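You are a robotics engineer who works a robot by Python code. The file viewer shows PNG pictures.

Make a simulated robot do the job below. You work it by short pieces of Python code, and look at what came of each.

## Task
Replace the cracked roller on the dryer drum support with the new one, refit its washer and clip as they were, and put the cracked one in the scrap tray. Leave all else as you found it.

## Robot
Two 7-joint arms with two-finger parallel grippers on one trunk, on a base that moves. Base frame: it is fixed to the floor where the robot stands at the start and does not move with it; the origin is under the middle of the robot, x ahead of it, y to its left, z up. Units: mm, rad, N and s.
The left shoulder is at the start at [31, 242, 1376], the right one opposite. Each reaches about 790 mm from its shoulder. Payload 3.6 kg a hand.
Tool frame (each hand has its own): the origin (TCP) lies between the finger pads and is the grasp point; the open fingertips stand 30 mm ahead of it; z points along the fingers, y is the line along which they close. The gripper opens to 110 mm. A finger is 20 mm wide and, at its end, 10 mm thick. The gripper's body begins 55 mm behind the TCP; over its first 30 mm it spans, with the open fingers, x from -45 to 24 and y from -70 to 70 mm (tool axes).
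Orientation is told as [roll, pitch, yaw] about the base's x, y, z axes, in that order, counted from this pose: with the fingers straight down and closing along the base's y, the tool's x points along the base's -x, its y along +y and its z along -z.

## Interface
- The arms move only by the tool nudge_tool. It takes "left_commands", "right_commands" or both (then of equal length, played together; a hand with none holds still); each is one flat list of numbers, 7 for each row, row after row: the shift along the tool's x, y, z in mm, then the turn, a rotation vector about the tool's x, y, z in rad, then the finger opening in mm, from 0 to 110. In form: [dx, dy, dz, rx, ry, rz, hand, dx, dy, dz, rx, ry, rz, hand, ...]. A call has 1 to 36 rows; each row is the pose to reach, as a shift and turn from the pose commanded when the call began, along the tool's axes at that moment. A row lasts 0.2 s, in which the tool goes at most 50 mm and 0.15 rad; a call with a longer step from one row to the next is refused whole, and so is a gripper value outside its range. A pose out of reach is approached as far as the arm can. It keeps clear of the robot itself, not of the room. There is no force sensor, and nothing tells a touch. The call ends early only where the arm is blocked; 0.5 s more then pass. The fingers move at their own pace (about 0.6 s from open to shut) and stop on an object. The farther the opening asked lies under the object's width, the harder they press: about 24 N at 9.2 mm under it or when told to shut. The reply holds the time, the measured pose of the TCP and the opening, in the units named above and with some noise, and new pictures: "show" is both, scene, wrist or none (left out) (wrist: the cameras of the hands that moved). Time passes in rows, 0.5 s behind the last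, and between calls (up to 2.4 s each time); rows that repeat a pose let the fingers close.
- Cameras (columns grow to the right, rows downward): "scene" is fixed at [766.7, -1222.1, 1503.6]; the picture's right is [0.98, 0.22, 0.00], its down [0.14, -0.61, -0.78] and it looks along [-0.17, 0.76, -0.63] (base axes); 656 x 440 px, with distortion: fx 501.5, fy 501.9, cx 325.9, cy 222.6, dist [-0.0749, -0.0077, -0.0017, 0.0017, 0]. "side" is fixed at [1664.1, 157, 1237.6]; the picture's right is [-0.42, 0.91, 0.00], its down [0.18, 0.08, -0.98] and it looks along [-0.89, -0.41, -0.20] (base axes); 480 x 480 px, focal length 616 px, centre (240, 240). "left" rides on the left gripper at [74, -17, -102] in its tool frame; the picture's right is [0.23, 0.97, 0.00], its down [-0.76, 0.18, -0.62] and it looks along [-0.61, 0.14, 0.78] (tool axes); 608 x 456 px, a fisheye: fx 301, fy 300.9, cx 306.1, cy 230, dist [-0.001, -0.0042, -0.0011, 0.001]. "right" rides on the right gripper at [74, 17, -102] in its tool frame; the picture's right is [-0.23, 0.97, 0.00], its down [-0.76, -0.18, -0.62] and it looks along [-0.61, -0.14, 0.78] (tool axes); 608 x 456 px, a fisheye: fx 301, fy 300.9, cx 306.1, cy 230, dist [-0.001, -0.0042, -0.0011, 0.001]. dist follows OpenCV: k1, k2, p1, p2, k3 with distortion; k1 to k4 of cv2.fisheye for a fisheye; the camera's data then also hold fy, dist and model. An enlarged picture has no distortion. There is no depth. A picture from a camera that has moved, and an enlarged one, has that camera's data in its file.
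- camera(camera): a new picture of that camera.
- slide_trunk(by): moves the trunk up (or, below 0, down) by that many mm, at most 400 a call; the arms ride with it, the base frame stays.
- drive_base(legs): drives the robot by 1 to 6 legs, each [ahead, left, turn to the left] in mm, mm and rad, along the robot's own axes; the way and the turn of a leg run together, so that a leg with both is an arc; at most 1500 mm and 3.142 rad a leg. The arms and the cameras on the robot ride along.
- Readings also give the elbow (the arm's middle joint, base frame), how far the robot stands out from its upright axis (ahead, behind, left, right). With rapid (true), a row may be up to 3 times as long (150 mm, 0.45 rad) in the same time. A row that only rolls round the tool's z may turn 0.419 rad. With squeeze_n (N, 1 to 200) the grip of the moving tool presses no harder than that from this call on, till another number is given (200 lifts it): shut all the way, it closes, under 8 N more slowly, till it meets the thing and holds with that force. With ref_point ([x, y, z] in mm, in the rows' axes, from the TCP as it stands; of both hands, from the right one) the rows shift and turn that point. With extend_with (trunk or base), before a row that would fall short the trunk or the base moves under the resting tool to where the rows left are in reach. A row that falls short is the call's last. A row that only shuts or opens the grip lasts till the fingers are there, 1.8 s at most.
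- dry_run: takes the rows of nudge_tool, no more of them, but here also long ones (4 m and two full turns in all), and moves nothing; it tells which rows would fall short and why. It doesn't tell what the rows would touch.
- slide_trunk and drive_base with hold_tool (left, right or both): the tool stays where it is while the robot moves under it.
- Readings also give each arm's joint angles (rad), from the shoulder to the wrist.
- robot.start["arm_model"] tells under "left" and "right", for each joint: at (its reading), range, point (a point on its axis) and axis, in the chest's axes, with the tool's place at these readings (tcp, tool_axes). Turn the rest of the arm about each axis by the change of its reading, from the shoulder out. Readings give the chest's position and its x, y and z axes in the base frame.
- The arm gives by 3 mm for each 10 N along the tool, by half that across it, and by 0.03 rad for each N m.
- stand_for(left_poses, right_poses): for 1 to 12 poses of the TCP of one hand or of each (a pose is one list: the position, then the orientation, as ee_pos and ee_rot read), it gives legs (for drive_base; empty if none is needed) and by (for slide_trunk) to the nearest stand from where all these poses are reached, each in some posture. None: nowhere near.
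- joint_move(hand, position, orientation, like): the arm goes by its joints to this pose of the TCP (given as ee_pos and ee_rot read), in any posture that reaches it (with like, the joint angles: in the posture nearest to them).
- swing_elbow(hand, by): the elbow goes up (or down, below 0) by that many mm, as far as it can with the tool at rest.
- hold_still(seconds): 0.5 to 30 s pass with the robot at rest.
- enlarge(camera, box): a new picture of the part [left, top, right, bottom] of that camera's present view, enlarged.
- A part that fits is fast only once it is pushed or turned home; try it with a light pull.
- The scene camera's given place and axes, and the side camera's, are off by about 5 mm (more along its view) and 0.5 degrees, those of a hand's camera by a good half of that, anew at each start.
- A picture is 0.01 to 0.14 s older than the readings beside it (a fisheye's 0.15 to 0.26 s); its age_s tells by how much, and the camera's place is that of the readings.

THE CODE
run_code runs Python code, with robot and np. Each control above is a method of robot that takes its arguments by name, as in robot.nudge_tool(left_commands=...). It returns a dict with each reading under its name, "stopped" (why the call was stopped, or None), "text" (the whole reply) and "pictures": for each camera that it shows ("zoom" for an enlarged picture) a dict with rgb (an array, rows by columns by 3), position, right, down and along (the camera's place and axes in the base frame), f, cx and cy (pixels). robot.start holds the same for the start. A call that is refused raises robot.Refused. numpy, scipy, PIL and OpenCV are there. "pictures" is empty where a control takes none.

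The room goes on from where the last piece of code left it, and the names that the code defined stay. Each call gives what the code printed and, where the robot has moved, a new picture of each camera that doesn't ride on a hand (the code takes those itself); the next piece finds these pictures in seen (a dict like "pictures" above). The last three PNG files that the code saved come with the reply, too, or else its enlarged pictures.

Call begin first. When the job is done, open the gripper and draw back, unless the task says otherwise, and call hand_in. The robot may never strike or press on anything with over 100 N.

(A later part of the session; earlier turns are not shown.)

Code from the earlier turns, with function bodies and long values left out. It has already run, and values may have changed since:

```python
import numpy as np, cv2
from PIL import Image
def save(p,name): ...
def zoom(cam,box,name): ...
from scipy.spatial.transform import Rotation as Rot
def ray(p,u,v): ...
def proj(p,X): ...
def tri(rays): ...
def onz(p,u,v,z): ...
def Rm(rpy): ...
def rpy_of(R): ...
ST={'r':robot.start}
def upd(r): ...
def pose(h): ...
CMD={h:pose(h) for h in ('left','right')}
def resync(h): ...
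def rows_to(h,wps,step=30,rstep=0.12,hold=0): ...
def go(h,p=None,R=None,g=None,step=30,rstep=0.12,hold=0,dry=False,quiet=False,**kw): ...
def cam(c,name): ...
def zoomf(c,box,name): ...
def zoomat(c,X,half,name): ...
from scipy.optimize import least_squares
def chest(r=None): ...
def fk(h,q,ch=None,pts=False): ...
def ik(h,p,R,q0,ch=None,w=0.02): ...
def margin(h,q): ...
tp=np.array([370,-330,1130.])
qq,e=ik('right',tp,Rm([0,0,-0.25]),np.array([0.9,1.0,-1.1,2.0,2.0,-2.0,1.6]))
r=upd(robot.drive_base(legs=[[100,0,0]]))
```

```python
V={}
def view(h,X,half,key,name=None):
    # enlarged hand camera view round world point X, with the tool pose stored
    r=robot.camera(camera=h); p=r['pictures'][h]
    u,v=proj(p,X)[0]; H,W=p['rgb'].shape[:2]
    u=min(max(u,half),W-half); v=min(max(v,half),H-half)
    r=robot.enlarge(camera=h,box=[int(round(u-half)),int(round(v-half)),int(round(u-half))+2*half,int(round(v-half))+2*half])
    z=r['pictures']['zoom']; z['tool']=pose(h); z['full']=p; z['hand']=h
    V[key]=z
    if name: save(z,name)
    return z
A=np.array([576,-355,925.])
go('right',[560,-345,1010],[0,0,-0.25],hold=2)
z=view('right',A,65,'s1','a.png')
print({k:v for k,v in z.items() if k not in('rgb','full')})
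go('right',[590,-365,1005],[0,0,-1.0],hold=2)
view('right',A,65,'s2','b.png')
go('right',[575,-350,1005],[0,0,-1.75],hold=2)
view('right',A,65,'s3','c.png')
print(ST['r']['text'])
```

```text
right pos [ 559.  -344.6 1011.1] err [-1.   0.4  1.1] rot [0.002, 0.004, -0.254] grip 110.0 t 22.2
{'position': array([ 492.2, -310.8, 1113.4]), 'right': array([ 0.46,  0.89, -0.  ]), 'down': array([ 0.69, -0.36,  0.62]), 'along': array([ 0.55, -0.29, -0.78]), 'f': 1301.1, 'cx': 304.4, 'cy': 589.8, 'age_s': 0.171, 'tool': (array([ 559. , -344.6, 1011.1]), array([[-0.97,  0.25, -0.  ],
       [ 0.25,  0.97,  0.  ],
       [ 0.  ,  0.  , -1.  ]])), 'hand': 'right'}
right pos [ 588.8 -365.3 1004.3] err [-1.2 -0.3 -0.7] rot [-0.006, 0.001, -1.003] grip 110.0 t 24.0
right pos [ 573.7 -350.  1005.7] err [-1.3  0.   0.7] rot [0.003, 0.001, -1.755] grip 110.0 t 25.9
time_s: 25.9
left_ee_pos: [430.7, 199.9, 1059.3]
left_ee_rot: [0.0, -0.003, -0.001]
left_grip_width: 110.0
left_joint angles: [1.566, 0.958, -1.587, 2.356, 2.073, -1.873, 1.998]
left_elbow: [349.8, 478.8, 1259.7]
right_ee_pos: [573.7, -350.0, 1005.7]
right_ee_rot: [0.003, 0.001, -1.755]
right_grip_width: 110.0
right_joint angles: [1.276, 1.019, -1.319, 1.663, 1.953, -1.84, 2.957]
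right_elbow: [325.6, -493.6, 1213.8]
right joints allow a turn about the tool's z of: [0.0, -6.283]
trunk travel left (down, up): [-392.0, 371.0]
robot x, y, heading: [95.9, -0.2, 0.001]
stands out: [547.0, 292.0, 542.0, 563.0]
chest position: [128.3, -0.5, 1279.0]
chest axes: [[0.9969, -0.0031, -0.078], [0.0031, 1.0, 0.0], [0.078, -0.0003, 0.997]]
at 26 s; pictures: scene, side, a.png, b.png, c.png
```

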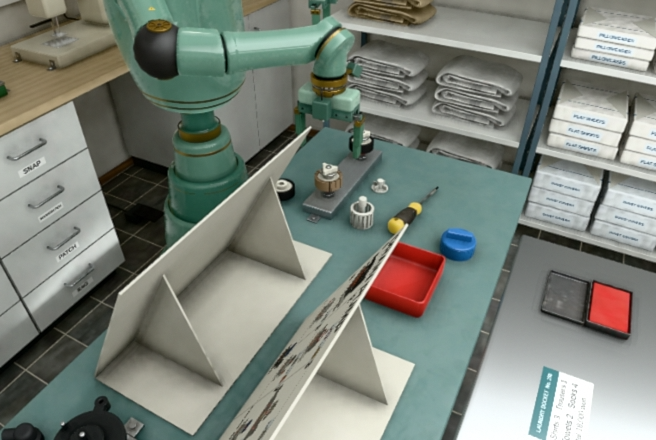

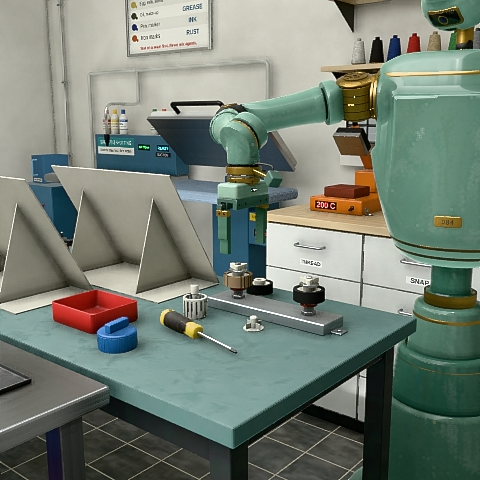

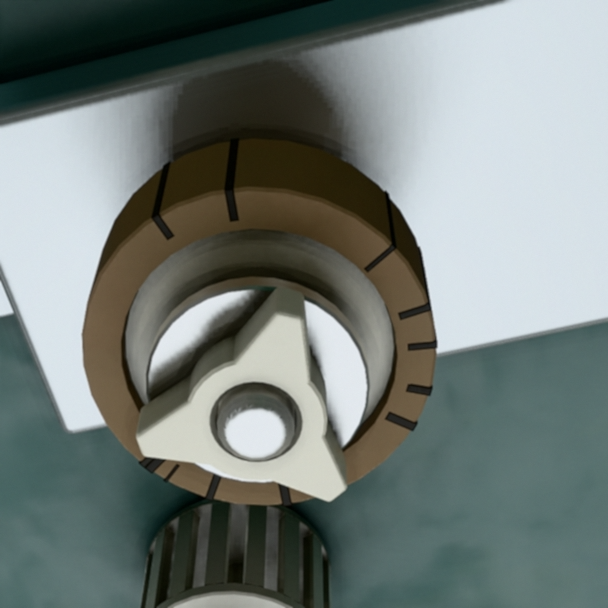

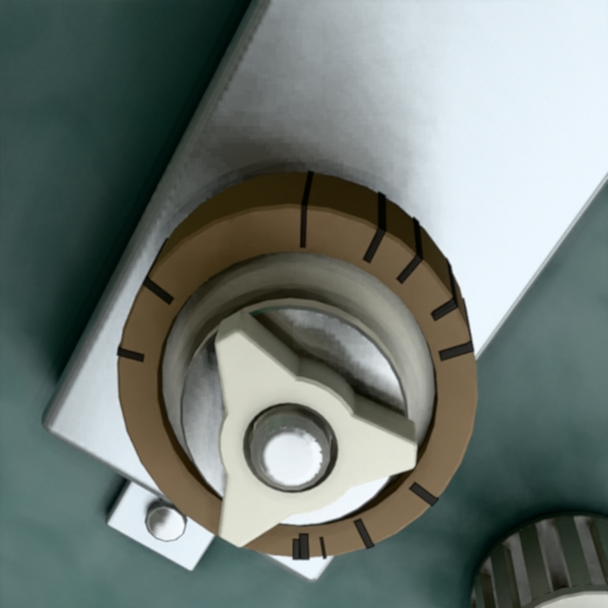

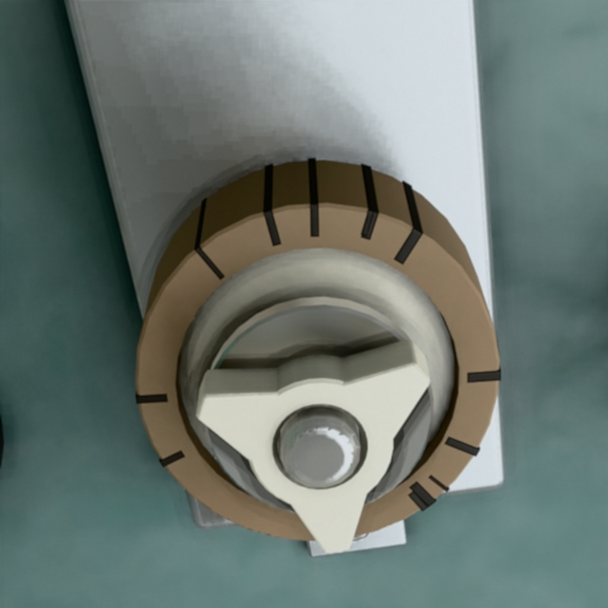

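```python
go('right',[575,-335,1005],[0,0,-0.7],quiet=True)
go('right',[565,-345,1000],[0,0,0.35],hold=2)
view('right',A,65,'s4','a.png')
go('right',[560,-345,1000],[0,-0.45,-0.25],hold=2)
view('right',A,65,'s5','b.png')
go('right',[565,-330,1015],[-0.4,0,-0.25],hold=2)
view('right',A,65,'s6','c.png')
```

```text
right pos [ 565.3 -343.7 1000. ] err [0.3 1.3 0. ] rot [0.004, 0.005, 0.349] grip 110.0 t 30.9
right pos [ 559.3 -344.6  999.7] err [-0.7  0.4 -0.3] rot [0.002, -0.452, -0.255] grip 110.0 t 32.8
right pos [ 565.  -330.1 1014.8] err [ 0.  -0.1 -0.2] rot [-0.405, 0.004, -0.249] grip 110.0 t 34.6
at 35 s; pictures: scene, side, a.png, b.png, c.png
```

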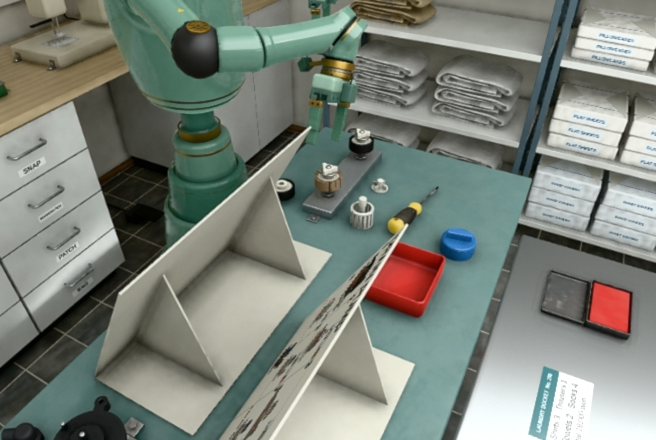

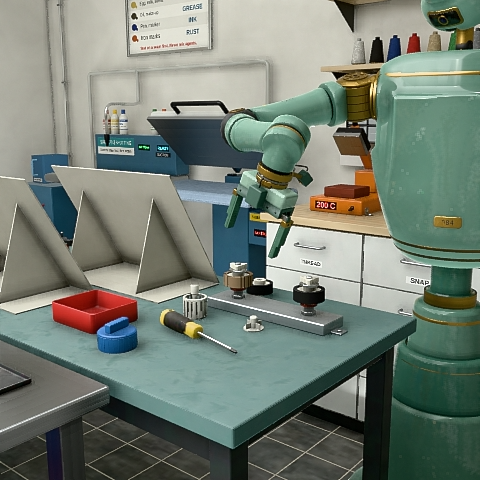

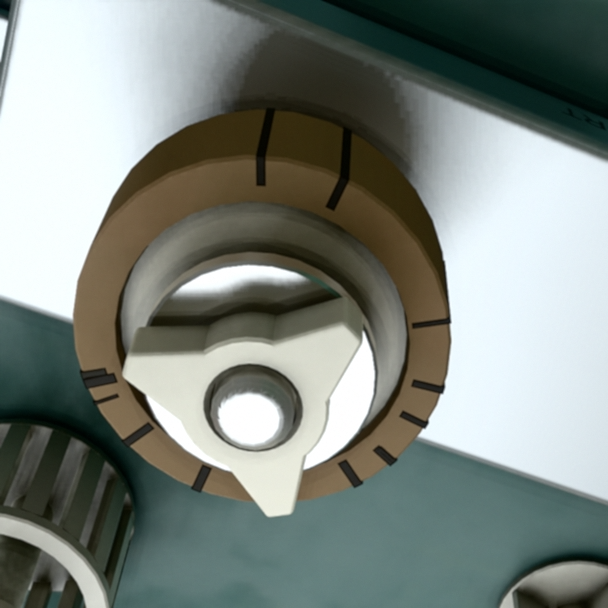

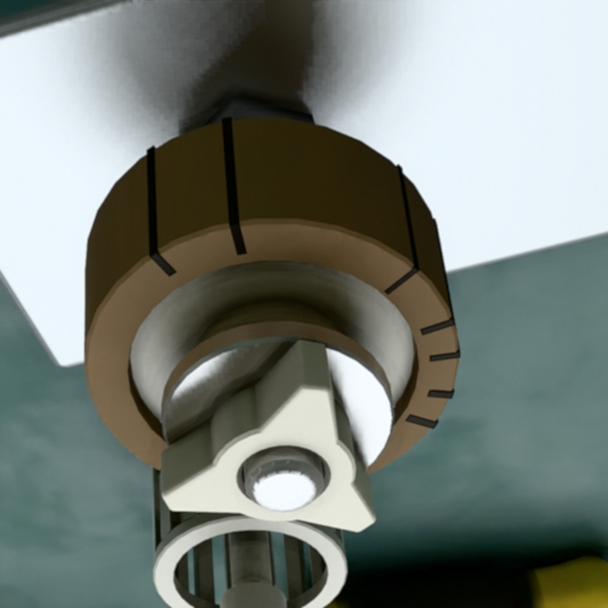

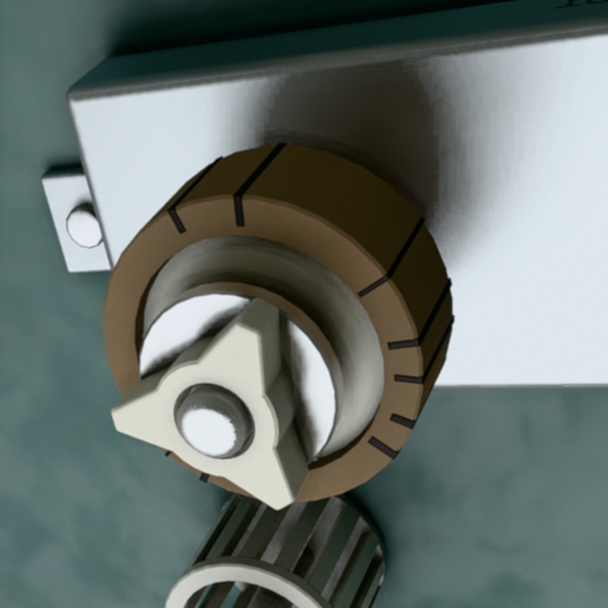

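```python
obs={
's1':dict(c1=(170,238),c2=(234,220),c3=(367,269),c4=(400,316),c5=(408,347),c6=(407,387),c7=(387,416),h=(255.5,421.5),t1=(138,449),t2=(291,314),t3=(339,494)),
's2':dict(c1=(144,358),c2=(172,301),c3=(303,247),c4=(368,261),c5=(400,280),c6=(433,317),c7=(440,356),h=(290,448),t1=(229,543),t2=(222,337),t3=(416,457)),
's3':dict(c1=(181,455),c2=(167,398),c3=(222,277),c4=(276,244),c5=(315,236),c6=(366,238),c7=(399,261),h=(320.5,447),t1=(337,552),t2=(201,406),t3=(423,372)),
's4':dict(c1=(261,185),c2=(331,208),c3=(413,326),c4=(413,383),c5=(402,414),c6=(376,449),c7=(341,463),h=(253,407),t1=(127,364),t2=(355,332),t3=(281,516)),
's5':dict(c1=(173,274),c2=(241,253),c3=(387,291),c4=(421,332),c5=(430,358),c6=(428,393),c7=(408,418),h=(284,479),t1=(165,503),t2=(315,386),t3=(367,526)),
's6':dict(c1=(183,232),c2=(240,226),c3=(360,295),c4=(388,346),c5=(395,378),c6=(392,417),c7=(371,440),h=(213,421),t1=(113,420),t2=(248,326),t3=(285,506)),
}
# nominal camera in tool frame, from the reported data
def cam_in_tool(z):
    p,R=z['tool']; Cw=np.stack([z['right'],z['down'],z['along']],1)
    return R.T@(z['position']-p),R.T@Cw
for k in obs: print(k,cam_in_tool(V[k])[0],cam_in_tool(V[k])[1].ravel().round(4).tolist())
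CAL={'right':np.zeros(6),'left':np.zeros(6)}
def corr(z,cal=None):
    # corrected picture data
    cal=CAL[z['hand']] if cal is None else cal
    p,R=z['tool']; q=dict(z)
    D=R@Rot.from_rotvec(cal[3:]).as_matrix()@R.T
    q['position']=z['position']+R@cal[:3]
    for a in('right','down','along'): q[a]=D@z[a]
    return q
names=list(obs['s1'])
X0=np.array([tri([ray(V[k],*obs[k][n]) for k in obs])[0] for n in names])
print(X0, [tri([ray(V[k],*obs[k][n]) for k in obs])[1] for n in ['h']])
def res(x):
    cal=x[:6];X=x[6:].reshape(-1,3);o=[]
    for k in obs:
        o.append((proj(corr(V[k],cal),X)-np.array([obs[k][n] for n in names])).ravel())
    return np.r_[np.concatenate(o)/2,cal[:3]/3,cal[3:]/0.006]
s=least_squares(res,np.r_[np.zeros(6),X0.ravel()])
print(s.x[:3],s.x[3:6]*1000);print(dict(zip(names,s.x[6:].reshape(-1,3))))
rr=s.fun[:-6].reshape(6,-1,2)*2;print(rr.mean(1),rr.std(1))
print(np.sqrt(np.diag(np.linalg.inv(s.jac.T@s.jac)))[:9])
```

```text
s1 [  73.56   16.13 -101.97] [-0.2273, -0.761, -0.6076, 0.9739, -0.176, -0.1437, 0.0024, -0.6244, 0.7811]
s2 [  72.98   18.46 -103.34] [-0.2285, -0.7622, -0.6058, 0.9735, -0.1783, -0.1428, 0.0008, -0.6223, 0.7827]
s3 [  72.21   18.81 -102.07] [-0.2257, -0.7612, -0.6081, 0.9742, -0.1761, -0.1412, 0.0004, -0.6242, 0.7813]
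s4 [  73.91   15.41 -102.97] [-0.2271, -0.7607, -0.6079, 0.9739, -0.1783, -0.1406, -0.0015, -0.624, 0.7814]
s5 [  72.63   16.78 -103.26] [-0.2279, -0.761, -0.6075, 0.9736, -0.1798, -0.1402, -0.0026, -0.6233, 0.7819]
s6 [  72.78   17.27 -102.83] [-0.2272, -0.7625, -0.6057, 0.9738, -0.1782, -0.1408, -0.0004, -0.6219, 0.7831]
[[ 552.34 -363.73  930.79]
 [ 554.49 -354.19  930.48]
 [ 570.47 -340.43  930.44]
 [ 579.66 -339.23  930.61]
 [ 585.06 -340.26  930.61]
 [ 591.54 -343.46  930.61]
 [ 594.68 -348.49  930.73]
 [ 576.24 -362.02  949.43]
 [ 571.83 -379.32  949.37]
 [ 563.44 -349.62  949.14]
 [ 593.45 -357.15  949.22]] [[1.1, 0.45, 0.95, 0.84, 0.65, 1.96]]
[ 3.91 -1.66  6.49] [ -8.19 -14.8  -12.79]
{'c1': array([ 552.18, -363.44,  925.23]), 'c2': array([ 554.22, -353.88,  924.91]), 'c3': array([ 570.08, -339.95,  924.9 ]), 'c4': array([ 579.27, -338.63,  925.13]), 'c5': array([ 584.7 , -339.58,  925.18]), 'c6': array([ 591.23, -342.7 ,  925.23]), 'c7': array([ 594.45, -347.7 ,  925.37]), 'h': array([ 575.96, -361.56,  943.66]), 't1': array([ 571.72, -378.92,  943.64]), 't2': array([ 562.95, -349.28,  943.33]), 't3': array([ 593.22, -356.47,  943.55])}
[[ 4.44  0.42]
 [ 0.2   0.89]
 [-0.81  0.11]
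 [-0.74 -1.12]
 [-1.02 -1.72]
 [-2.06  1.49]] [[0.62 0.92]
 [1.26 0.72]
 [0.61 1.04]
 [0.77 0.97]
 [0.58 0.71]
 [0.94 0.54]]
[0.61 0.67 0.75 0.   0.   0.   0.17 0.17 0.42]
at 35 s; pictures: none, as the robot has not moved
```

```python
go('right',[520,-320,1130],[0,0,-0.25],hold=2)
print(pose('right')[0])
for i in range(3):
    r=upd(robot.hold_still(seconds=0.7)); print(pose('right')[0],r['right_ee_rot'])
r=robot.camera(camera='right');print(r.keys())
z=view('right',A,40,'s7','a.png');print(cam_in_tool(z)[0])
go('right',g=0,hold=5)
upd(robot.hold_still(seconds=0.7))
p,R=pose('right')
z=view('right',p+R@np.array([0,0,15]),60,'f0','b.png');print(cam_in_tool(z)[0])
go('right',g=50,hold=5)
upd(robot.hold_still(seconds=0.7))
p,R=pose('right')
z=view('right',p+R@np.array([0,0,15]),90,'f50','c.png');print(cam_in_tool(z)[0],ST['r']['right_grip_width'])
```

```text
right pos [ 520.5 -319.1 1129.9] err [ 0.5  0.9 -0.1] rot [0.001, 0.001, -0.249] grip 110.0 t 36.5
[ 520.5 -319.1 1129.9]
[ 520.4 -319.1 1129.8] [0.001, 0.001, -0.249]
[ 520.4 -319.  1129.8] [0.001, 0.001, -0.249]
[ 520.4 -319.  1129.8] [0.001, 0.001, -0.249]
dict_keys(['stopped', 'text', 'taken', 'pictures'])
[  73.08   17.25 -104.61]
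right pos [ 520.1 -319.6 1130. ] err [0.1 0.4 0. ] rot [0.001, 0.003, -0.249] grip 0.0 t 40.7
[  72.8    16.13 -103.27]
right pos [ 522.1 -319.1 1130.4] err [2.1 0.9 0.4] rot [0.001, 0.003, -0.249] grip 49.4 t 43.5
[  74.06   16.64 -103.66] 49.4
at 44 s; pictures: scene, side, a.png, b.png, c.png
```

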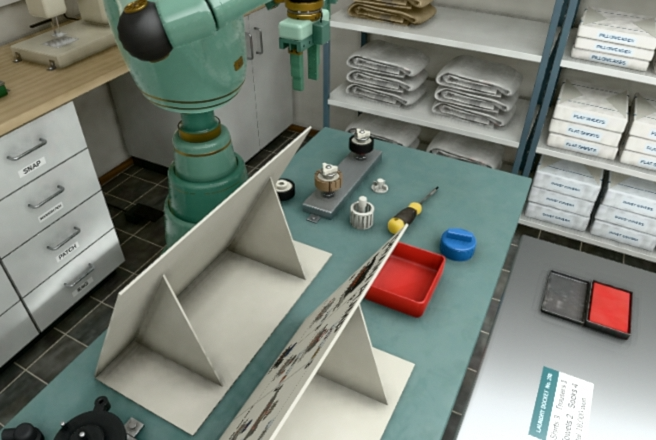

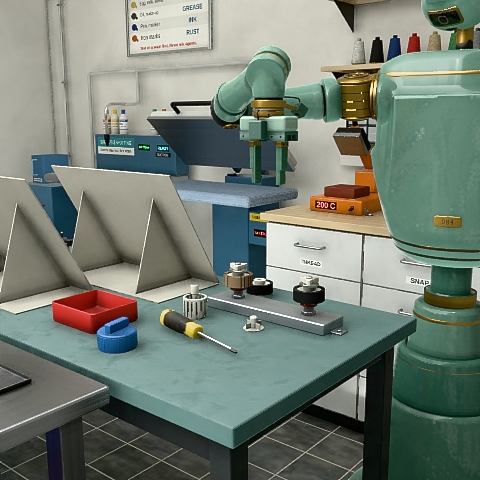

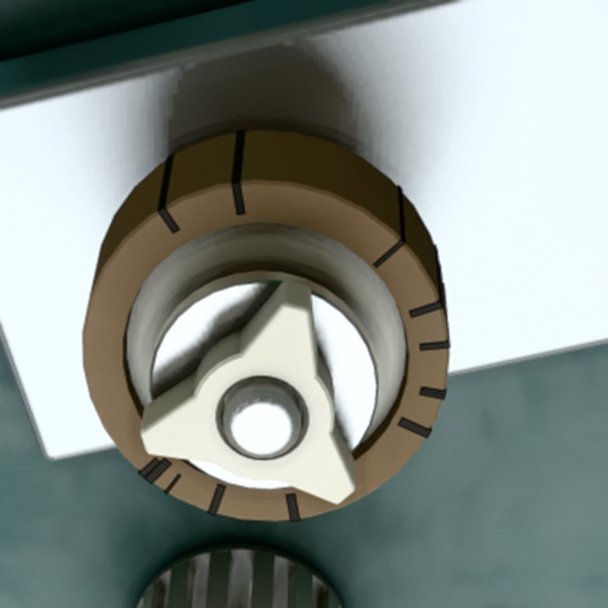

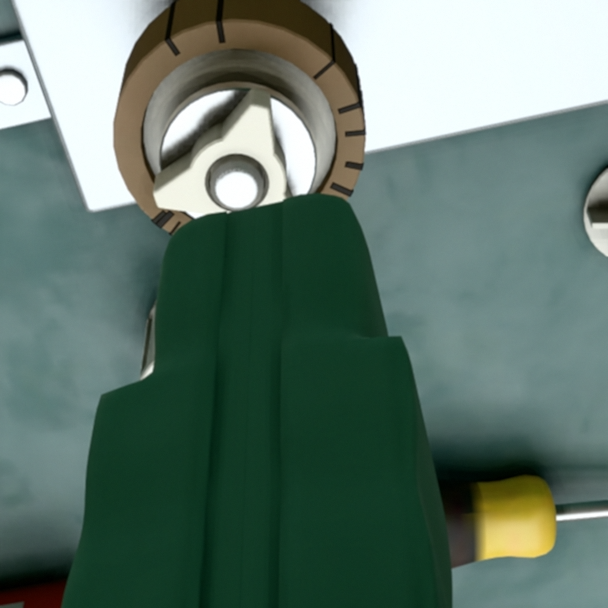

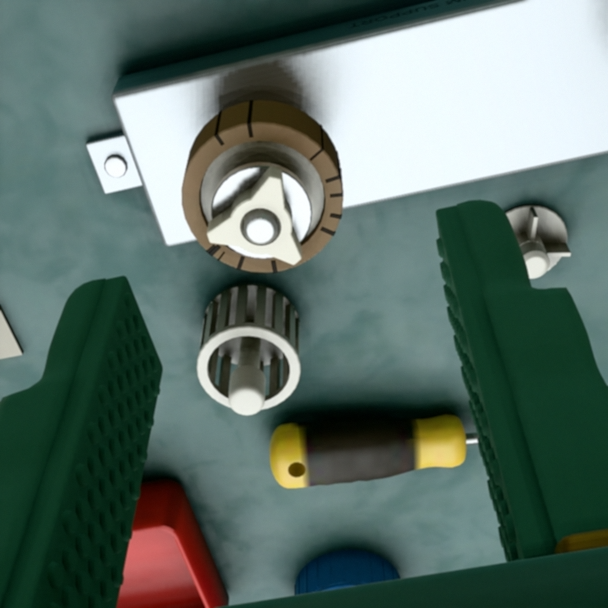

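```python
box=None
p=robot.camera(camera='right')['pictures']['right'];u,v=proj(p,A)[0];box=[int(u-40),int(v-40),int(u-40)+80,int(v-40)+80]
ref=None
for i in range(9):
    if i%3==2: go('right',hold=1,quiet=True); what='nudge0'
    else: upd(robot.hold_still(seconds=0.5)); what='hold'
    z=robot.enlarge(camera='right',box=box)['pictures']['zoom']
    g=cv2.cvtColor(z['rgb'],cv2.COLOR_RGB2GRAY).astype(np.float32)
    if ref is None: ref=g
    sh,_=cv2.phaseCorrelate(ref,g,cv2.createHanningWindow(g.shape[::-1],cv2.CV_32F))
    print(what,pose('right')[0],ST['r']['right_ee_rot'],z['position'],'pred',proj(z,A)[0],'img shift',np.round(sh,2),ST['r']['chest position'],ST['r']['robot x, y, heading'])
print(z['f'])
```

```text
hold [ 521.9 -319.1 1130.4] [0.001, 0.003, -0.249] [ 454.4 -285.  1234.3] pred [309.26 324.05] img shift [0.5 0.5] [127.7, 0.3, 1279.9] [95.9, -0.2, 0.001]
hold [ 522.  -319.1 1130.4] [0.001, 0.003, -0.249] [ 454.5 -285.  1234.4] pred [308.77 323.25] img shift [0.35 0.26] [127.7, 0.3, 1279.9] [95.9, -0.2, 0.001]
nudge0 [ 522.  -319.1 1130.4] [0.001, 0.003, -0.249] [ 454.5 -284.9 1234.3] pred [308.32 323.8 ] img shift [0.1  0.38] [127.7, 0.3, 1279.9] [95.9, -0.2, 0.001]
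hold [ 522.  -319.1 1130.4] [0.001, 0.003, -0.249] [ 454.5 -284.9 1234.3] pred [308.12 323.8 ] img shift [-0.06  0.58] [127.7, 0.3, 1279.9] [95.9, -0.2, 0.001]
hold [ 522.  -319.1 1130.4] [0.001, 0.003, -0.249] [ 454.5 -284.9 1234.3] pred [308.12 323.8 ] img shift [-0.01  0.54] [127.7, 0.3, 1279.9] [95.9, -0.2, 0.001]
nudge0 [ 522.  -319.1 1130.4] [0.001, 0.003, -0.249] [ 454.5 -284.9 1234.3] pred [308.12 323.8 ] img shift [-0.01  0.55] [127.7, 0.3, 1279.9] [95.9, -0.2, 0.001]
hold [ 522.  -319.1 1130.4] [0.001, 0.003, -0.249] [ 454.5 -284.9 1234.3] pred [308.32 323.8 ] img shift [0.15 0.49] [127.7, 0.3, 1279.9] [95.9, -0.2, 0.001]
hold [ 522.  -319.1 1130.4] [0.001, 0.003, -0.249] [ 454.5 -284.9 1234.3] pred [308.12 323.8 ] img shift [0.05 0.46] [127.7, 0.3, 1279.9] [95.9, -0.2, 0.001]
nudge0 [ 522.  -319.1 1130.4] [0.001, 0.003, -0.249] [ 454.5 -284.9 1234.3] pred [308.32 323.8 ] img shift [0.17 0.48] [127.7, 0.3, 1279.9] [95.9, -0.2, 0.001]
2109.9
at 49 s; pictures: scene, side, 089_zoom.png, 091_zoom.png, 093_zoom.png
```

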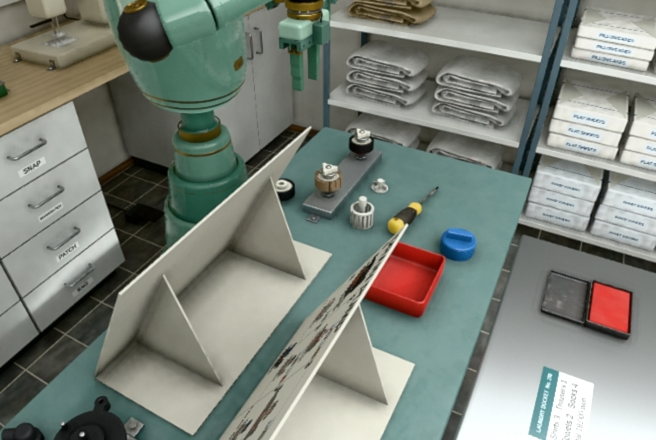

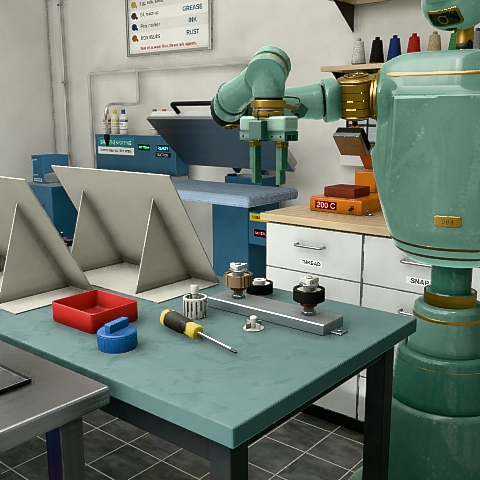

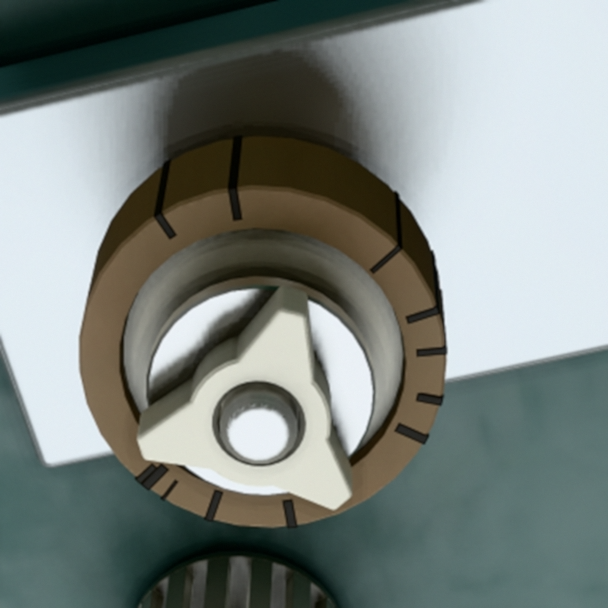

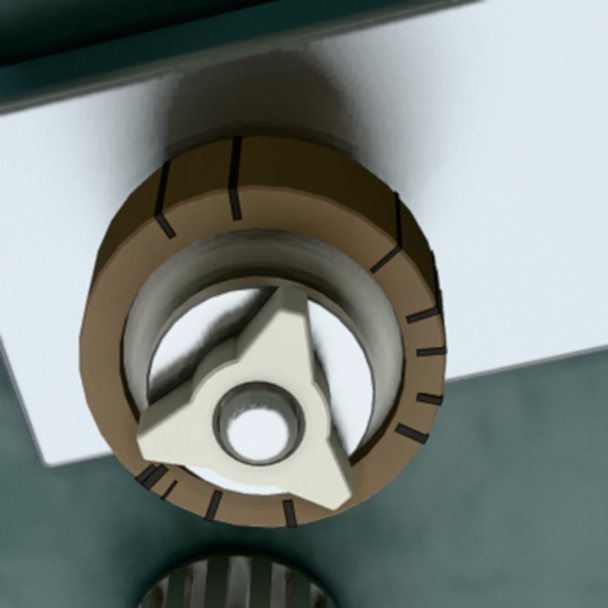

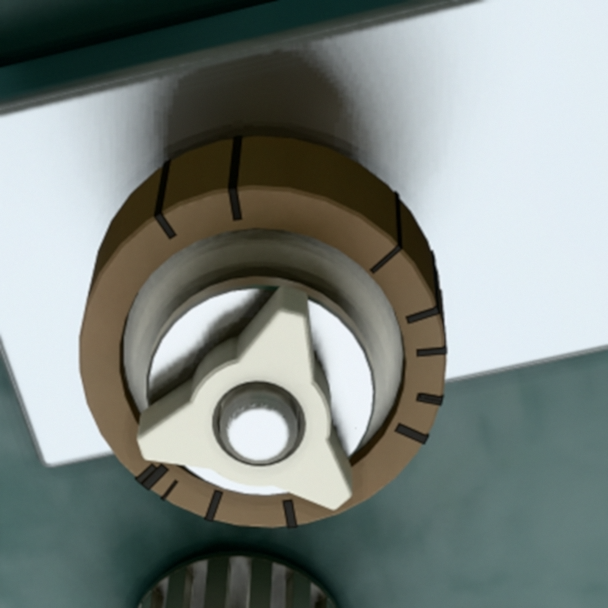

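```python
print(proj(V['s7'],A),proj(z,A))
Ms=[cam_in_tool(V[k]) for k in V]
MR={'right':Rot.from_matrix(np.array([m[1] for m in Ms])).mean().as_matrix()}
MT={'right':np.array([74.,17,-102])}
print(MR['right'].T.round(4).tolist())
def tool_from_cam(z,h):
    Cw=Rot.from_matrix(np.stack([z['right'],z['down'],z['along']],1)).as_matrix()
    R=Cw@MR[h].T; return z['position']-R@MT[h],R
for k in V:
    V[k]['read']=V[k].get('read',V[k]['tool']); V[k]['tool']=tool_from_cam(V[k],'right'); print(k,V[k]['tool'][0],V[k]['tool'][0]-V[k]['read'][0])
obs['s7']=dict(c1=(176,232),c2=(241,214),c3=(376,265),c4=(410,314),c5=(420,346),c6=(421,390),c7=(400,422),h=(262,417),t1=(144,445),t2=(297,301),t3=(346,497))
fo=[('f0',(255,207),lambda w:[10,0,30]),('f50',(125,276),lambda w:[10,-w,30]),('f50',(437,210),lambda w:[10,w,30]),('f50',(162,368),lambda w:[-10,-w,30])]
def res(x,wf=1/4):
    cal=x[:6];w=x[6];X=x[7:].reshape(-1,3);o=[]
    for k in obs:
        d=(proj(corr(V[k],cal),X)-np.array([obs[k][n] for n in names]))
        o.append(d.ravel()/2)
    for k,uv,f in fo:
        p,R=V[k]['tool'];o.append((proj(corr(V[k],cal),p+R@np.array(f(w)))[0]-uv)*wf)
    return np.r_[np.concatenate(o),cal[:3]/3,cal[3:]/0.006]
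for wf in (1e-4,1/4):
    s=least_squares(res,np.r_[np.zeros(6),24.7,X0.ravel()],kwargs=dict(wf=wf))
    print(s.x[:3],s.x[3:6]*1000,s.x[6]);print(dict(zip(names,s.x[7:].reshape(-1,3))))
    rr=s.fun[:-14].reshape(7,-1,2)*2;print(rr.mean(1).ravel(),rr.std(1).ravel(),s.fun[-14:-6]/wf)
```

```text
[[307.21 319.21]] [[308.32 323.8 ]]
[[-0.2274, 0.9738, -0.0001], [-0.7611, -0.1778, -0.6237], [-0.6074, -0.1417, 0.7816]]
s1 [ 559.16 -345.81 1011.13] [ 0.16 -1.21  0.03]
s2 [ 590.36 -365.27 1005.5 ] [1.56 0.03 1.2 ]
s3 [ 575.2  -352.18 1005.82] [ 1.5  -2.18  0.12]
s4 [ 565.95 -345.   1000.99] [ 0.65 -1.3   0.99]
s5 [ 559.97 -344.79 1001.4 ] [ 0.67 -0.19  1.7 ]
s6 [ 566.11 -329.76 1015.25] [1.11 0.34 0.45]
s7 [ 521.35 -319.02 1132.42] [ 0.95 -0.02  2.62]
f0 [ 521.15 -320.84 1131.36] [ 1.05 -1.24  1.36]
f50 [ 521.9  -319.48 1132.17] [ 0.   -0.38  1.77]
[2.19 1.05 3.19] [ 2.75  0.48 -6.21] 25.097319433506016
{'c1': array([ 551.78, -363.49,  925.23]), 'c2': array([ 553.88, -353.75,  924.93]), 'c3': array([ 570.05, -339.67,  924.78]), 'c4': array([ 579.39, -338.43,  924.89]), 'c5': array([ 584.89, -339.43,  924.85]), 'c6': array([ 591.51, -342.63,  924.85]), 'c7': array([ 594.77, -347.75,  924.95]), 'h': array([ 576.13, -361.6 ,  943.93]), 't1': array([ 571.83, -379.26,  943.9 ]), 't2': array([ 562.94, -348.98,  943.7 ]), 't3': array([ 593.66, -356.58,  943.63])}
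[ 5.49  0.37  0.3   1.78 -1.14 -0.52 -0.48 -1.93 -1.61 -1.5  -2.    2.34 -0.45 -0.32] [0.53 0.99 1.06 1.05 1.02 0.65 1.12 0.87 0.66 0.65 0.49 0.39 1.64 2.18] [12.7  -0.44  4.52 -1.72  8.89  0.04  6.45  6.19]
[2.34 1.26 2.89] [ 3.64  0.64 -7.1 ] 25.127212898674383
{'c1': array([ 551.78, -363.5 ,  925.12]), 'c2': array([ 553.88, -353.73,  924.82]), 'c3': array([ 570.07, -339.61,  924.65]), 'c4': array([ 579.42, -338.35,  924.76]), 'c5': array([ 584.93, -339.35,  924.72]), 'c6': array([ 591.58, -342.55,  924.71]), 'c7': array([ 594.85, -347.69,  924.82]), 'h': array([ 576.2 , -361.57,  943.84]), 't1': array([ 571.9 , -379.28,  943.83]), 't2': array([ 562.96, -348.93,  943.62]), 't3': array([ 593.76, -356.53,  943.53])}
[ 5.24  0.32  0.39  1.83 -1.53 -0.86 -0.73 -1.84 -1.67 -1.55 -2.16  2.56 -0.19 -0.32] [0.54 1.   1.05 1.05 1.05 0.64 1.12 0.86 0.67 0.64 0.48 0.38 1.58 2.12] [11.61 -0.18  4.   -1.79  8.    0.46  5.78  5.93]
at 49 s; pictures: none, as the robot has not moved
```

```python
obs1=obs.pop('s1')
s=least_squares(res,np.r_[np.zeros(6),24.7,X0.ravel()],kwargs=dict(wf=1/2))
print(s.x[:3],s.x[3:6]*1000,s.x[6]);PT=dict(zip(names,s.x[7:].reshape(-1,3)));print(PT)
rr=s.fun[:-14].reshape(6,-1,2)*2;print(rr.mean(1).ravel(),s.fun[-14:-6]*2)
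CAL['right']=s.x[:6].copy()
SH=PT['h'][:2].copy()
for t in('t1','t2','t3'):
    d=PT[t][:2]-SH;print(t,np.linalg.norm(d),np.arctan2(d[1],d[0]))
def circ(c,r,n=90):
    a=np.linspace(0,2*np.pi,n);return np.array(c)+np.stack([r*np.cos(a),r*np.sin(a),0*a],1)
def overlay(z,curves,name,scale=1.5,c=True):
    q=corr(z) if (c and 'hand' in z) else z
    im=cv2.resize(z['rgb'],None,fx=scale,fy=scale,interpolation=cv2.INTER_CUBIC).copy()
    cols=[(255,0,0),(0,255,0),(0,128,255),(255,255,0),(255,0,255),(0,255,255),(255,128,0)]
    for i,cv_ in enumerate(curves):
        uv=(proj(q,cv_)+0.5)*scale-0.5
        for a in uv: cv2.circle(im,(int(round(a[0]*8)),int(round(a[1]*8))),8,cols[i%7],-1,cv2.LINE_AA,3)
    Image.fromarray(im).save(name)
def axis_pt(z,u,v,c):
    # closest approach of a ray to the vertical axis through c: radius, height
    o,d=ray(corr(z) if 'hand' in z else z,u,v);t=-((o[:2]-c)@d[:2])/(d[:2]@d[:2]);X=o+t*d
    return np.linalg.norm(X[:2]-c),X[2]
q=corr(V['s3'])
for uv in [(136,388),(498,388)]: print('roller R',np.linalg.norm(onz(q,*uv,924.8)[:2]-SH))
for uv in [(274,447),(367,447)]: print('hole R',np.linalg.norm(onz(q,*uv,943.8)[:2]-SH))
cs=[circ([*SH,924.8],28),circ([*SH,903],28),circ([*SH,934.8],18),circ([*SH,930.8],18),circ([*SH,943.8],6.5,40),circ([*SH,946.5],4,30)]
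overlay(V['s5'],cs,'a.png');overlay(V['s6'],cs,'b.png')
```

```text
[2.34 1.38 2.83] [ 1.98 -0.02 -2.75] 25.15435253074138
{'c1': array([ 551.87, -363.22,  925.13]), 'c2': array([ 554.01, -353.46,  924.86]), 'c3': array([ 570.26, -339.42,  924.79]), 'c4': array([ 579.6 , -338.19,  924.94]), 'c5': array([ 585.1 , -339.19,  924.93]), 'c6': array([ 591.74, -342.42,  924.97]), 'c7': array([ 594.98, -347.57,  925.05]), 'h': array([ 576.28, -361.42,  943.97]), 't1': array([ 571.87, -379.09,  943.83]), 't2': array([ 563.06, -348.76,  943.68]), 't3': array([ 593.85, -356.47,  943.74])}
[ 0.42  1.34 -1.81 -2.14  0.11 -0.63 -1.13 -0.89 -1.55  2.47  0.96 -0.21] [11.13 -0.48  3.8  -1.23  7.67 -0.54  6.07  6.24]
t1 18.20937107508795 -1.8151524963652967
t2 18.298713780586723 2.377470915244461
t3 18.255487636718623 0.27492134339584556
roller R 27.96176445218171
roller R 28.326708123717953
hole R 6.332421592099995
hole R 7.039734419055469
at 49 s; pictures: a.png, b.png
```

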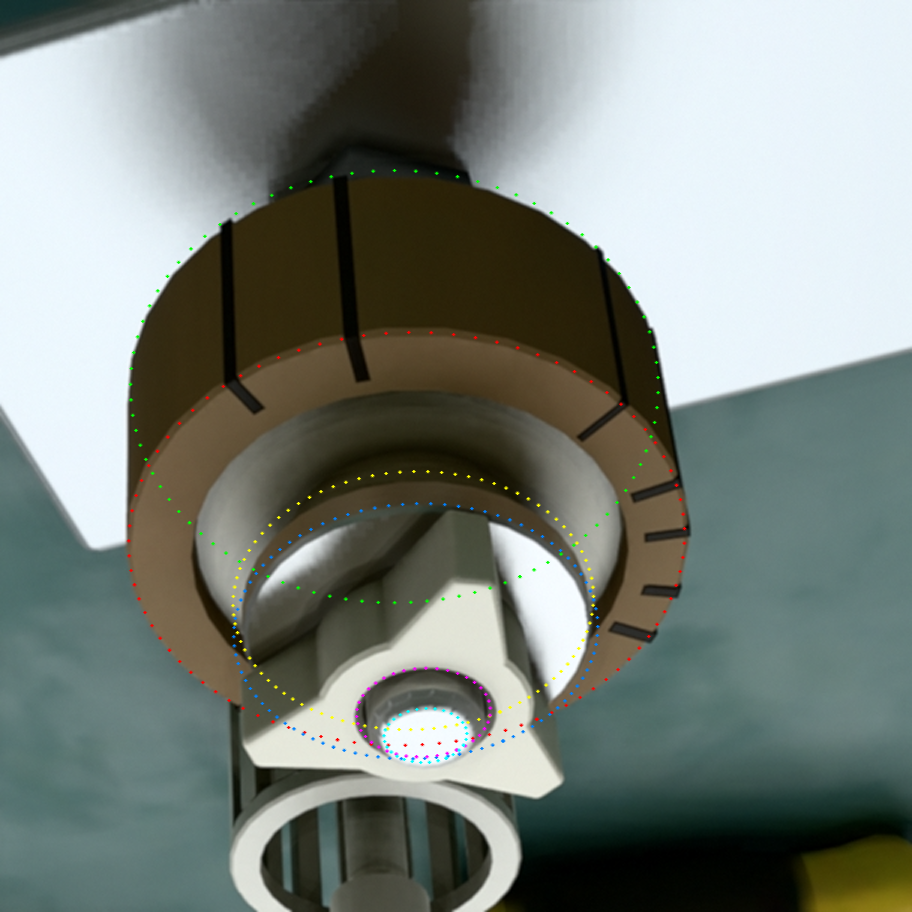

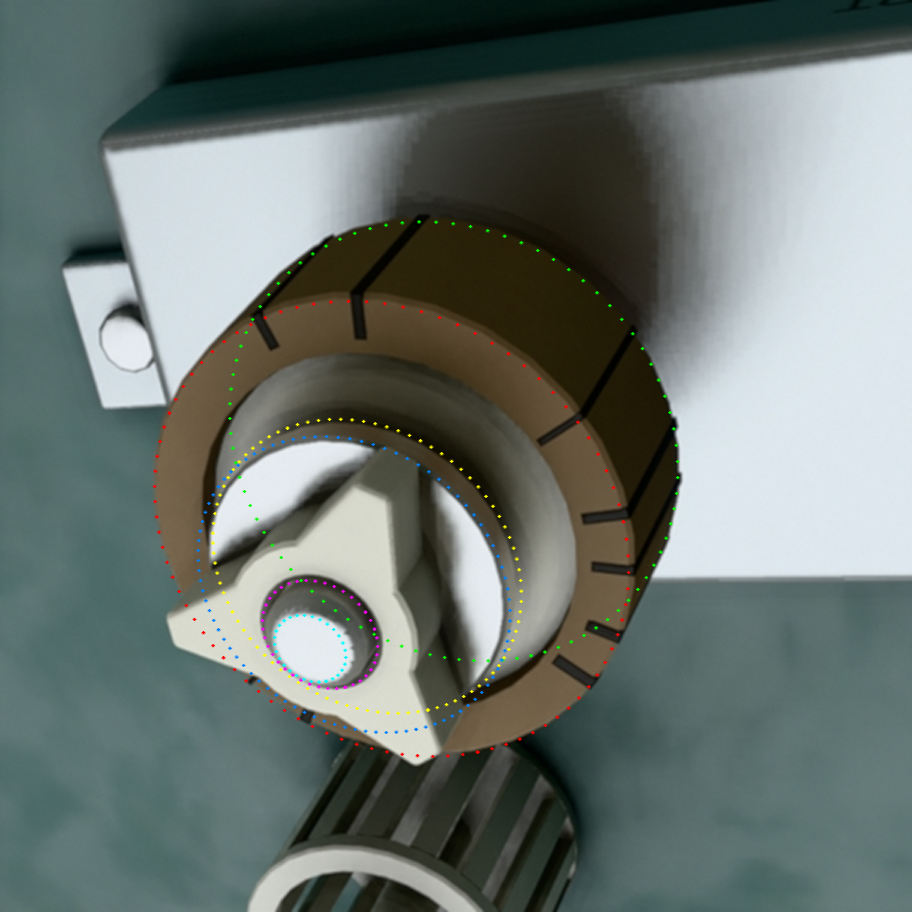

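```python
def true_pose(h,settle=0.5):
    if settle: upd(robot.hold_still(seconds=settle))
    z=robot.camera(camera=h)['pictures'][h]
    return tool_from_cam(z,h)
def view(h,X,half,key,name=None,settle=0.5):
    if settle: upd(robot.hold_still(seconds=settle))
    p=robot.camera(camera=h)['pictures'][h]; p['hand']=h; p['tool']=tool_from_cam(p,h)
    u,v=proj(corr(p),X)[0]; H,W=p['rgb'].shape[:2]
    u=min(max(u,half),W-half); v=min(max(v,half),H-half)
    r=robot.enlarge(camera=h,box=[int(round(u-half)),int(round(v-half)),int(round(u-half))+2*half,int(round(v-half))+2*half])
    z=r['pictures']['zoom']; z['full']=p; z['hand']=h; z['tool']=tool_from_cam(z,h)
    V[key]=z
    if name: save(z,name)
    return z
def fine(h,p=None,R=None,n=3,tol=0.25,rtol=0.003,verbose=True):
    if p is None: p=CMD[h][0]
    if R is None: R=CMD[h][1]
    p=np.array(p,float);R=np.array(R,float)
    if R.shape==(3,): R=Rm(R)
    for i in range(n+1):
        tp,tR=true_pose(h)
        e=p-tp; er=Rot.from_matrix(R@tR.T).as_rotvec()
        if (np.linalg.norm(e)<tol and np.linalg.norm(er)<rtol) or i==n: break
        CMD[h]=(tp,tR); go(h,p,R,step=10,quiet=True,hold=1)
    CMD[h]=(p,R)
    if verbose: print('fine',h,'at',tp,'err',-e,'rot err mrad',-er*1000,'iters',i)
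    return tp,tR
YAW=-0.244
RD=Rm([0,0,YAW])
U=np.array([np.cos(YAW),np.sin(YAW),0]);W_=np.array([-np.sin(YAW),np.cos(YAW),0])
N=np.array([471,-357,870.])
go('right',[500,-350,1000],RD,g=110);fine('right')
view('right',N,60,'n1','a.png')
go('right',[450,-330,960],[0,0,-1.2]);
view('right',N,70,'n2','b.png')
go('right',[450,-345,950],[0,-0.5,YAW]);
view('right',N,70,'n3','c.png');
```

```text
right pos [ 500.1 -348.6  999.5] err [ 0.1  1.4 -0.5] rot [0.0, 0.004, -0.248] grip 110.0 t 50.3
fine right at [ 499.41 -350.68 1000.14] err [-0.59 -0.68  0.14] rot err mrad [ 3.61 -3.92  3.29] iters 3
right pos [ 448.7 -328.7  960.2] err [-1.3  1.3  0.2] rot [0.002, 0.004, -1.199] grip 110.0 t 56.7
right pos [ 451.2 -344.5  949.8] err [ 1.2  0.5 -0.2] rot [0.003, -0.501, -0.241] grip 110.0 t 59.5
at 60 s; pictures: scene, side, a.png, b.png, c.png
```

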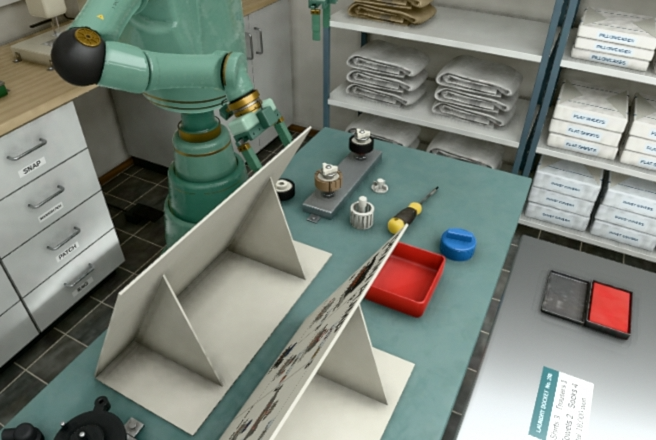

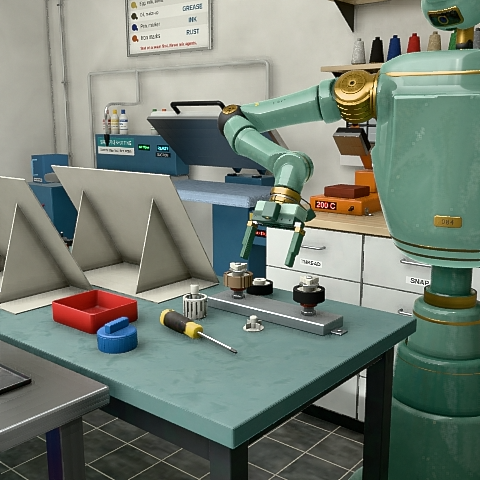

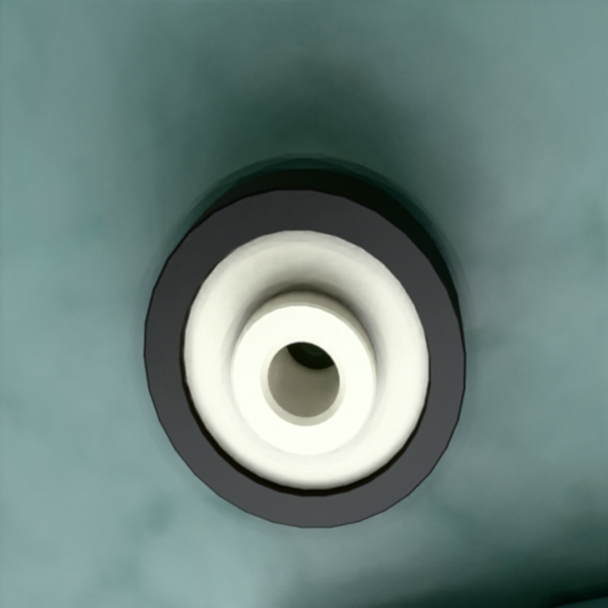

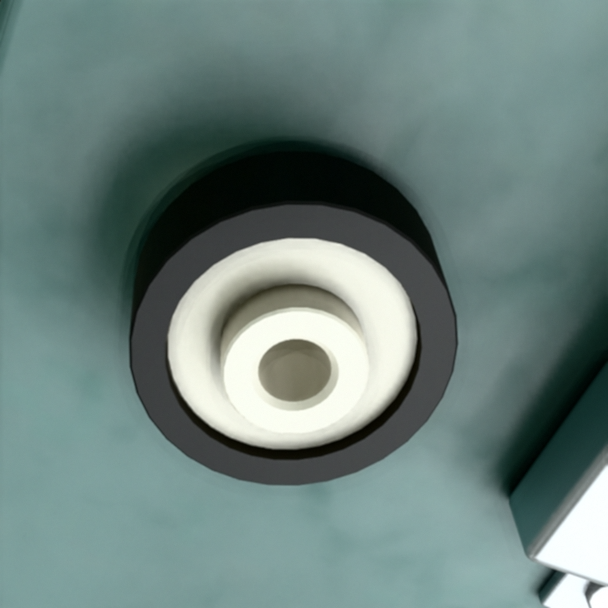

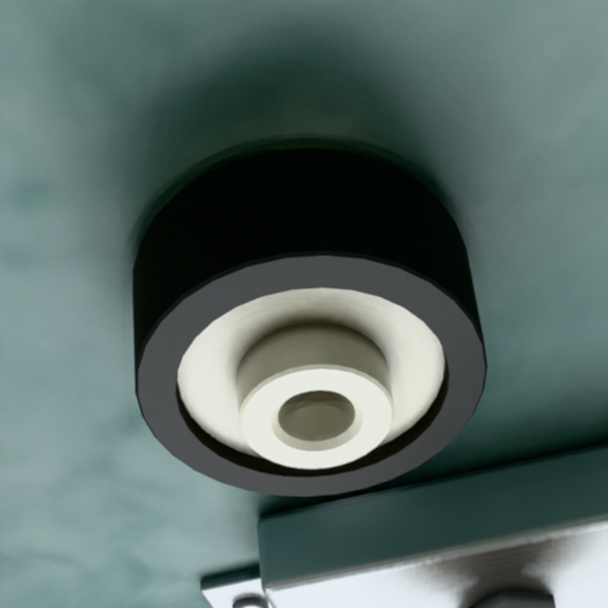

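```python
X,e=tri([ray(corr(V['n1']),303.5,381),ray(corr(V['n2']),296,371),ray(corr(V['n3']),316,417)]);print('hub top',X,e)
NEW=X.copy()
cs=[circ(NEW,13),circ(NEW-[0,0,6],28),circ(NEW-[0,0,27.5],28),circ(NEW,6.7,40)]
overlay(V['n3'],cs,'a.png',1.3)
# table height: plane sweep on texture between views
def warp(z,c,zz,half=30,res=0.25):
    g=np.arange(-half,half,res);xx,yy=np.meshgrid(g,g)
    P=np.stack([c[0]+xx.ravel(),c[1]+yy.ravel(),np.full(xx.size,zz)],1)
    uv=proj(corr(z),P).reshape(*xx.shape,2).astype(np.float32)
    return cv2.remap(z['rgb'],uv[...,0],uv[...,1],cv2.INTER_LINEAR)
print('support corner',tri([ray(corr(V['n2']),533,558),ray(corr(V['n3']),262,565)]))
print('support foot',tri([ray(corr(V['n2']),510,496),ray(corr(V['n3']),259,520)]))
go('right',[520,-340,1010],RD)
go('right',[570,-360,1000],RD)
upd(robot.hold_still(seconds=1))
p=robot.camera(camera='right')['pictures']['right'];u,v=proj(p,A)[0];box=[int(u-50),int(v-50),int(u-50)+100,int(v-50)+100]
ref=None
for d in [(0,0,0),(0.5,0,0),(0.5,0,0),(0.5,0,0),(-0.5,0,0),(-1,0,0),(0,0.5,0),(0,0.5,0),(0,-1,0),(0,0,0.5),(0,0,0.5),(0,0,-1)]:
    go('right',CMD['right'][0]+d,hold=1,quiet=True); upd(robot.hold_still(seconds=0.5))
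    z=robot.enlarge(camera='right',box=box)['pictures']['zoom']
    g=cv2.cvtColor(z['rgb'],cv2.COLOR_RGB2GRAY).astype(np.float32)
    pr=proj(z,[*SH,935])[0]
    if ref is None: ref=g;pr0=pr
    sh,_=cv2.phaseCorrelate(ref.copy(),g,cv2.createHanningWindow(g.shape[::-1],cv2.CV_32F))
    tp,tR=tool_from_cam(z,'right')
    print(CMD['right'][0],'read',pose('right')[0],'cam',tp,rpy_of(tR)*1000,'pred',pr-pr0,'img',np.round(np.array(sh)-0.5,2))
save(z,'b.png')
```

```text
hub top [ 471.44 -359.17  884.35] [0.87, 0.99, 0.42]
support corner (array([ 532.12, -405.98,  865.48]), [1.51, 1.51])
support foot (array([ 527.43, -401.25,  855.22]), [1.06, 1.06])
right pos [ 519.5 -339.5 1008.8] err [-0.5  0.5 -1.2] rot [0.006, 0.001, -0.242] grip 110.0 t 61.5
right pos [ 570.6 -358.7  999.1] err [ 0.6  1.3 -0.9] rot [0.006, 0.003, -0.242] grip 110.0 t 62.4
[ 570. -360. 1000.] read [ 570.8 -358.7  998.7] cam [ 571.7  -359.13  997.78] [   5.27    0.37 -240.93] pred [0. 0.] img [0. 0.]
[ 570.5 -360.  1000. ] read [ 571.1 -359.9  998. ] cam [ 571.38 -359.79  999.82] [   3.84    0.2  -241.07] pred [ 7.43 -8.84] img [-1.64 -5.53]
[ 571. -360. 1000.] read [ 571.1 -359.9  998. ] cam [ 571.36 -359.79  999.81] [   3.84    0.34 -241.07] pred [ 7.43 -8.6 ] img [-1.41 -5.35]
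[ 571.5 -360.  1000. ] read [ 571.5 -359.9  998.5] cam [ 571.78 -359.79 1000.32] [   3.84    0.2  -241.07] pred [  5.75 -13.91] img [ -3.33 -10.91]
[ 571. -360. 1000.] read [ 571.5 -359.9  998.5] cam [ 571.77 -359.79 1000.32] [   3.84    0.23 -241.03] pred [  5.71 -13.85] img [ -3.09 -10.8 ]
[ 570. -360. 1000.] read [ 570.  -360.2  999.1] cam [ 570.55 -360.41  998.77] [   4.63    2.   -240.2 ] pred [15.73  0.44] img [14.45 -8.1 ]
[ 570.  -359.5 1000. ] read [ 570.  -359.4  999.6] cam [ 570.01 -359.5  1001.88] [   4.58   -0.78 -240.47] pred [ 9.85 -6.41] img [ 4.85 -7.9 ]
[ 570. -359. 1000.] read [ 570.7 -358.8 1000.1] cam [ 571.88 -358.65  999.65] [   3.83    1.21 -240.86] pred [-3.87 -6.98] img [-2.76 -3.5 ]
[ 570. -360. 1000.] read [ 570.3 -359.3  998.8] cam [ 571.46 -359.22  999.82] [   4.28    0.07 -239.16] pred [ 2.02 -7.36] img [ 8.83 -4.06]
[ 570.  -360.  1000.5] read [ 569.7 -360.8  999.2] cam [ 569.94 -361.15  999.62] [   5.72   -0.23 -241.65] pred [23.35 -2.53] img [13.71 -3.39]
[ 570. -360. 1001.] read [ 569.8 -360.7 1000. ] cam [ 570.94 -359.28 1001.53] [   4.81   -0.16 -240.78] pred [  4.39 -10.78] img [ 4.61 -3.15]
[ 570. -360. 1000.] read [ 569.5 -358.6  998.6] cam [ 571.31 -360.31 1000.28] [   4.68    0.52 -239.77] pred [ 11.39 -11.9 ] img [6.79 0.74]
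at 76 s; pictures: scene, side, a.png, b.png
```

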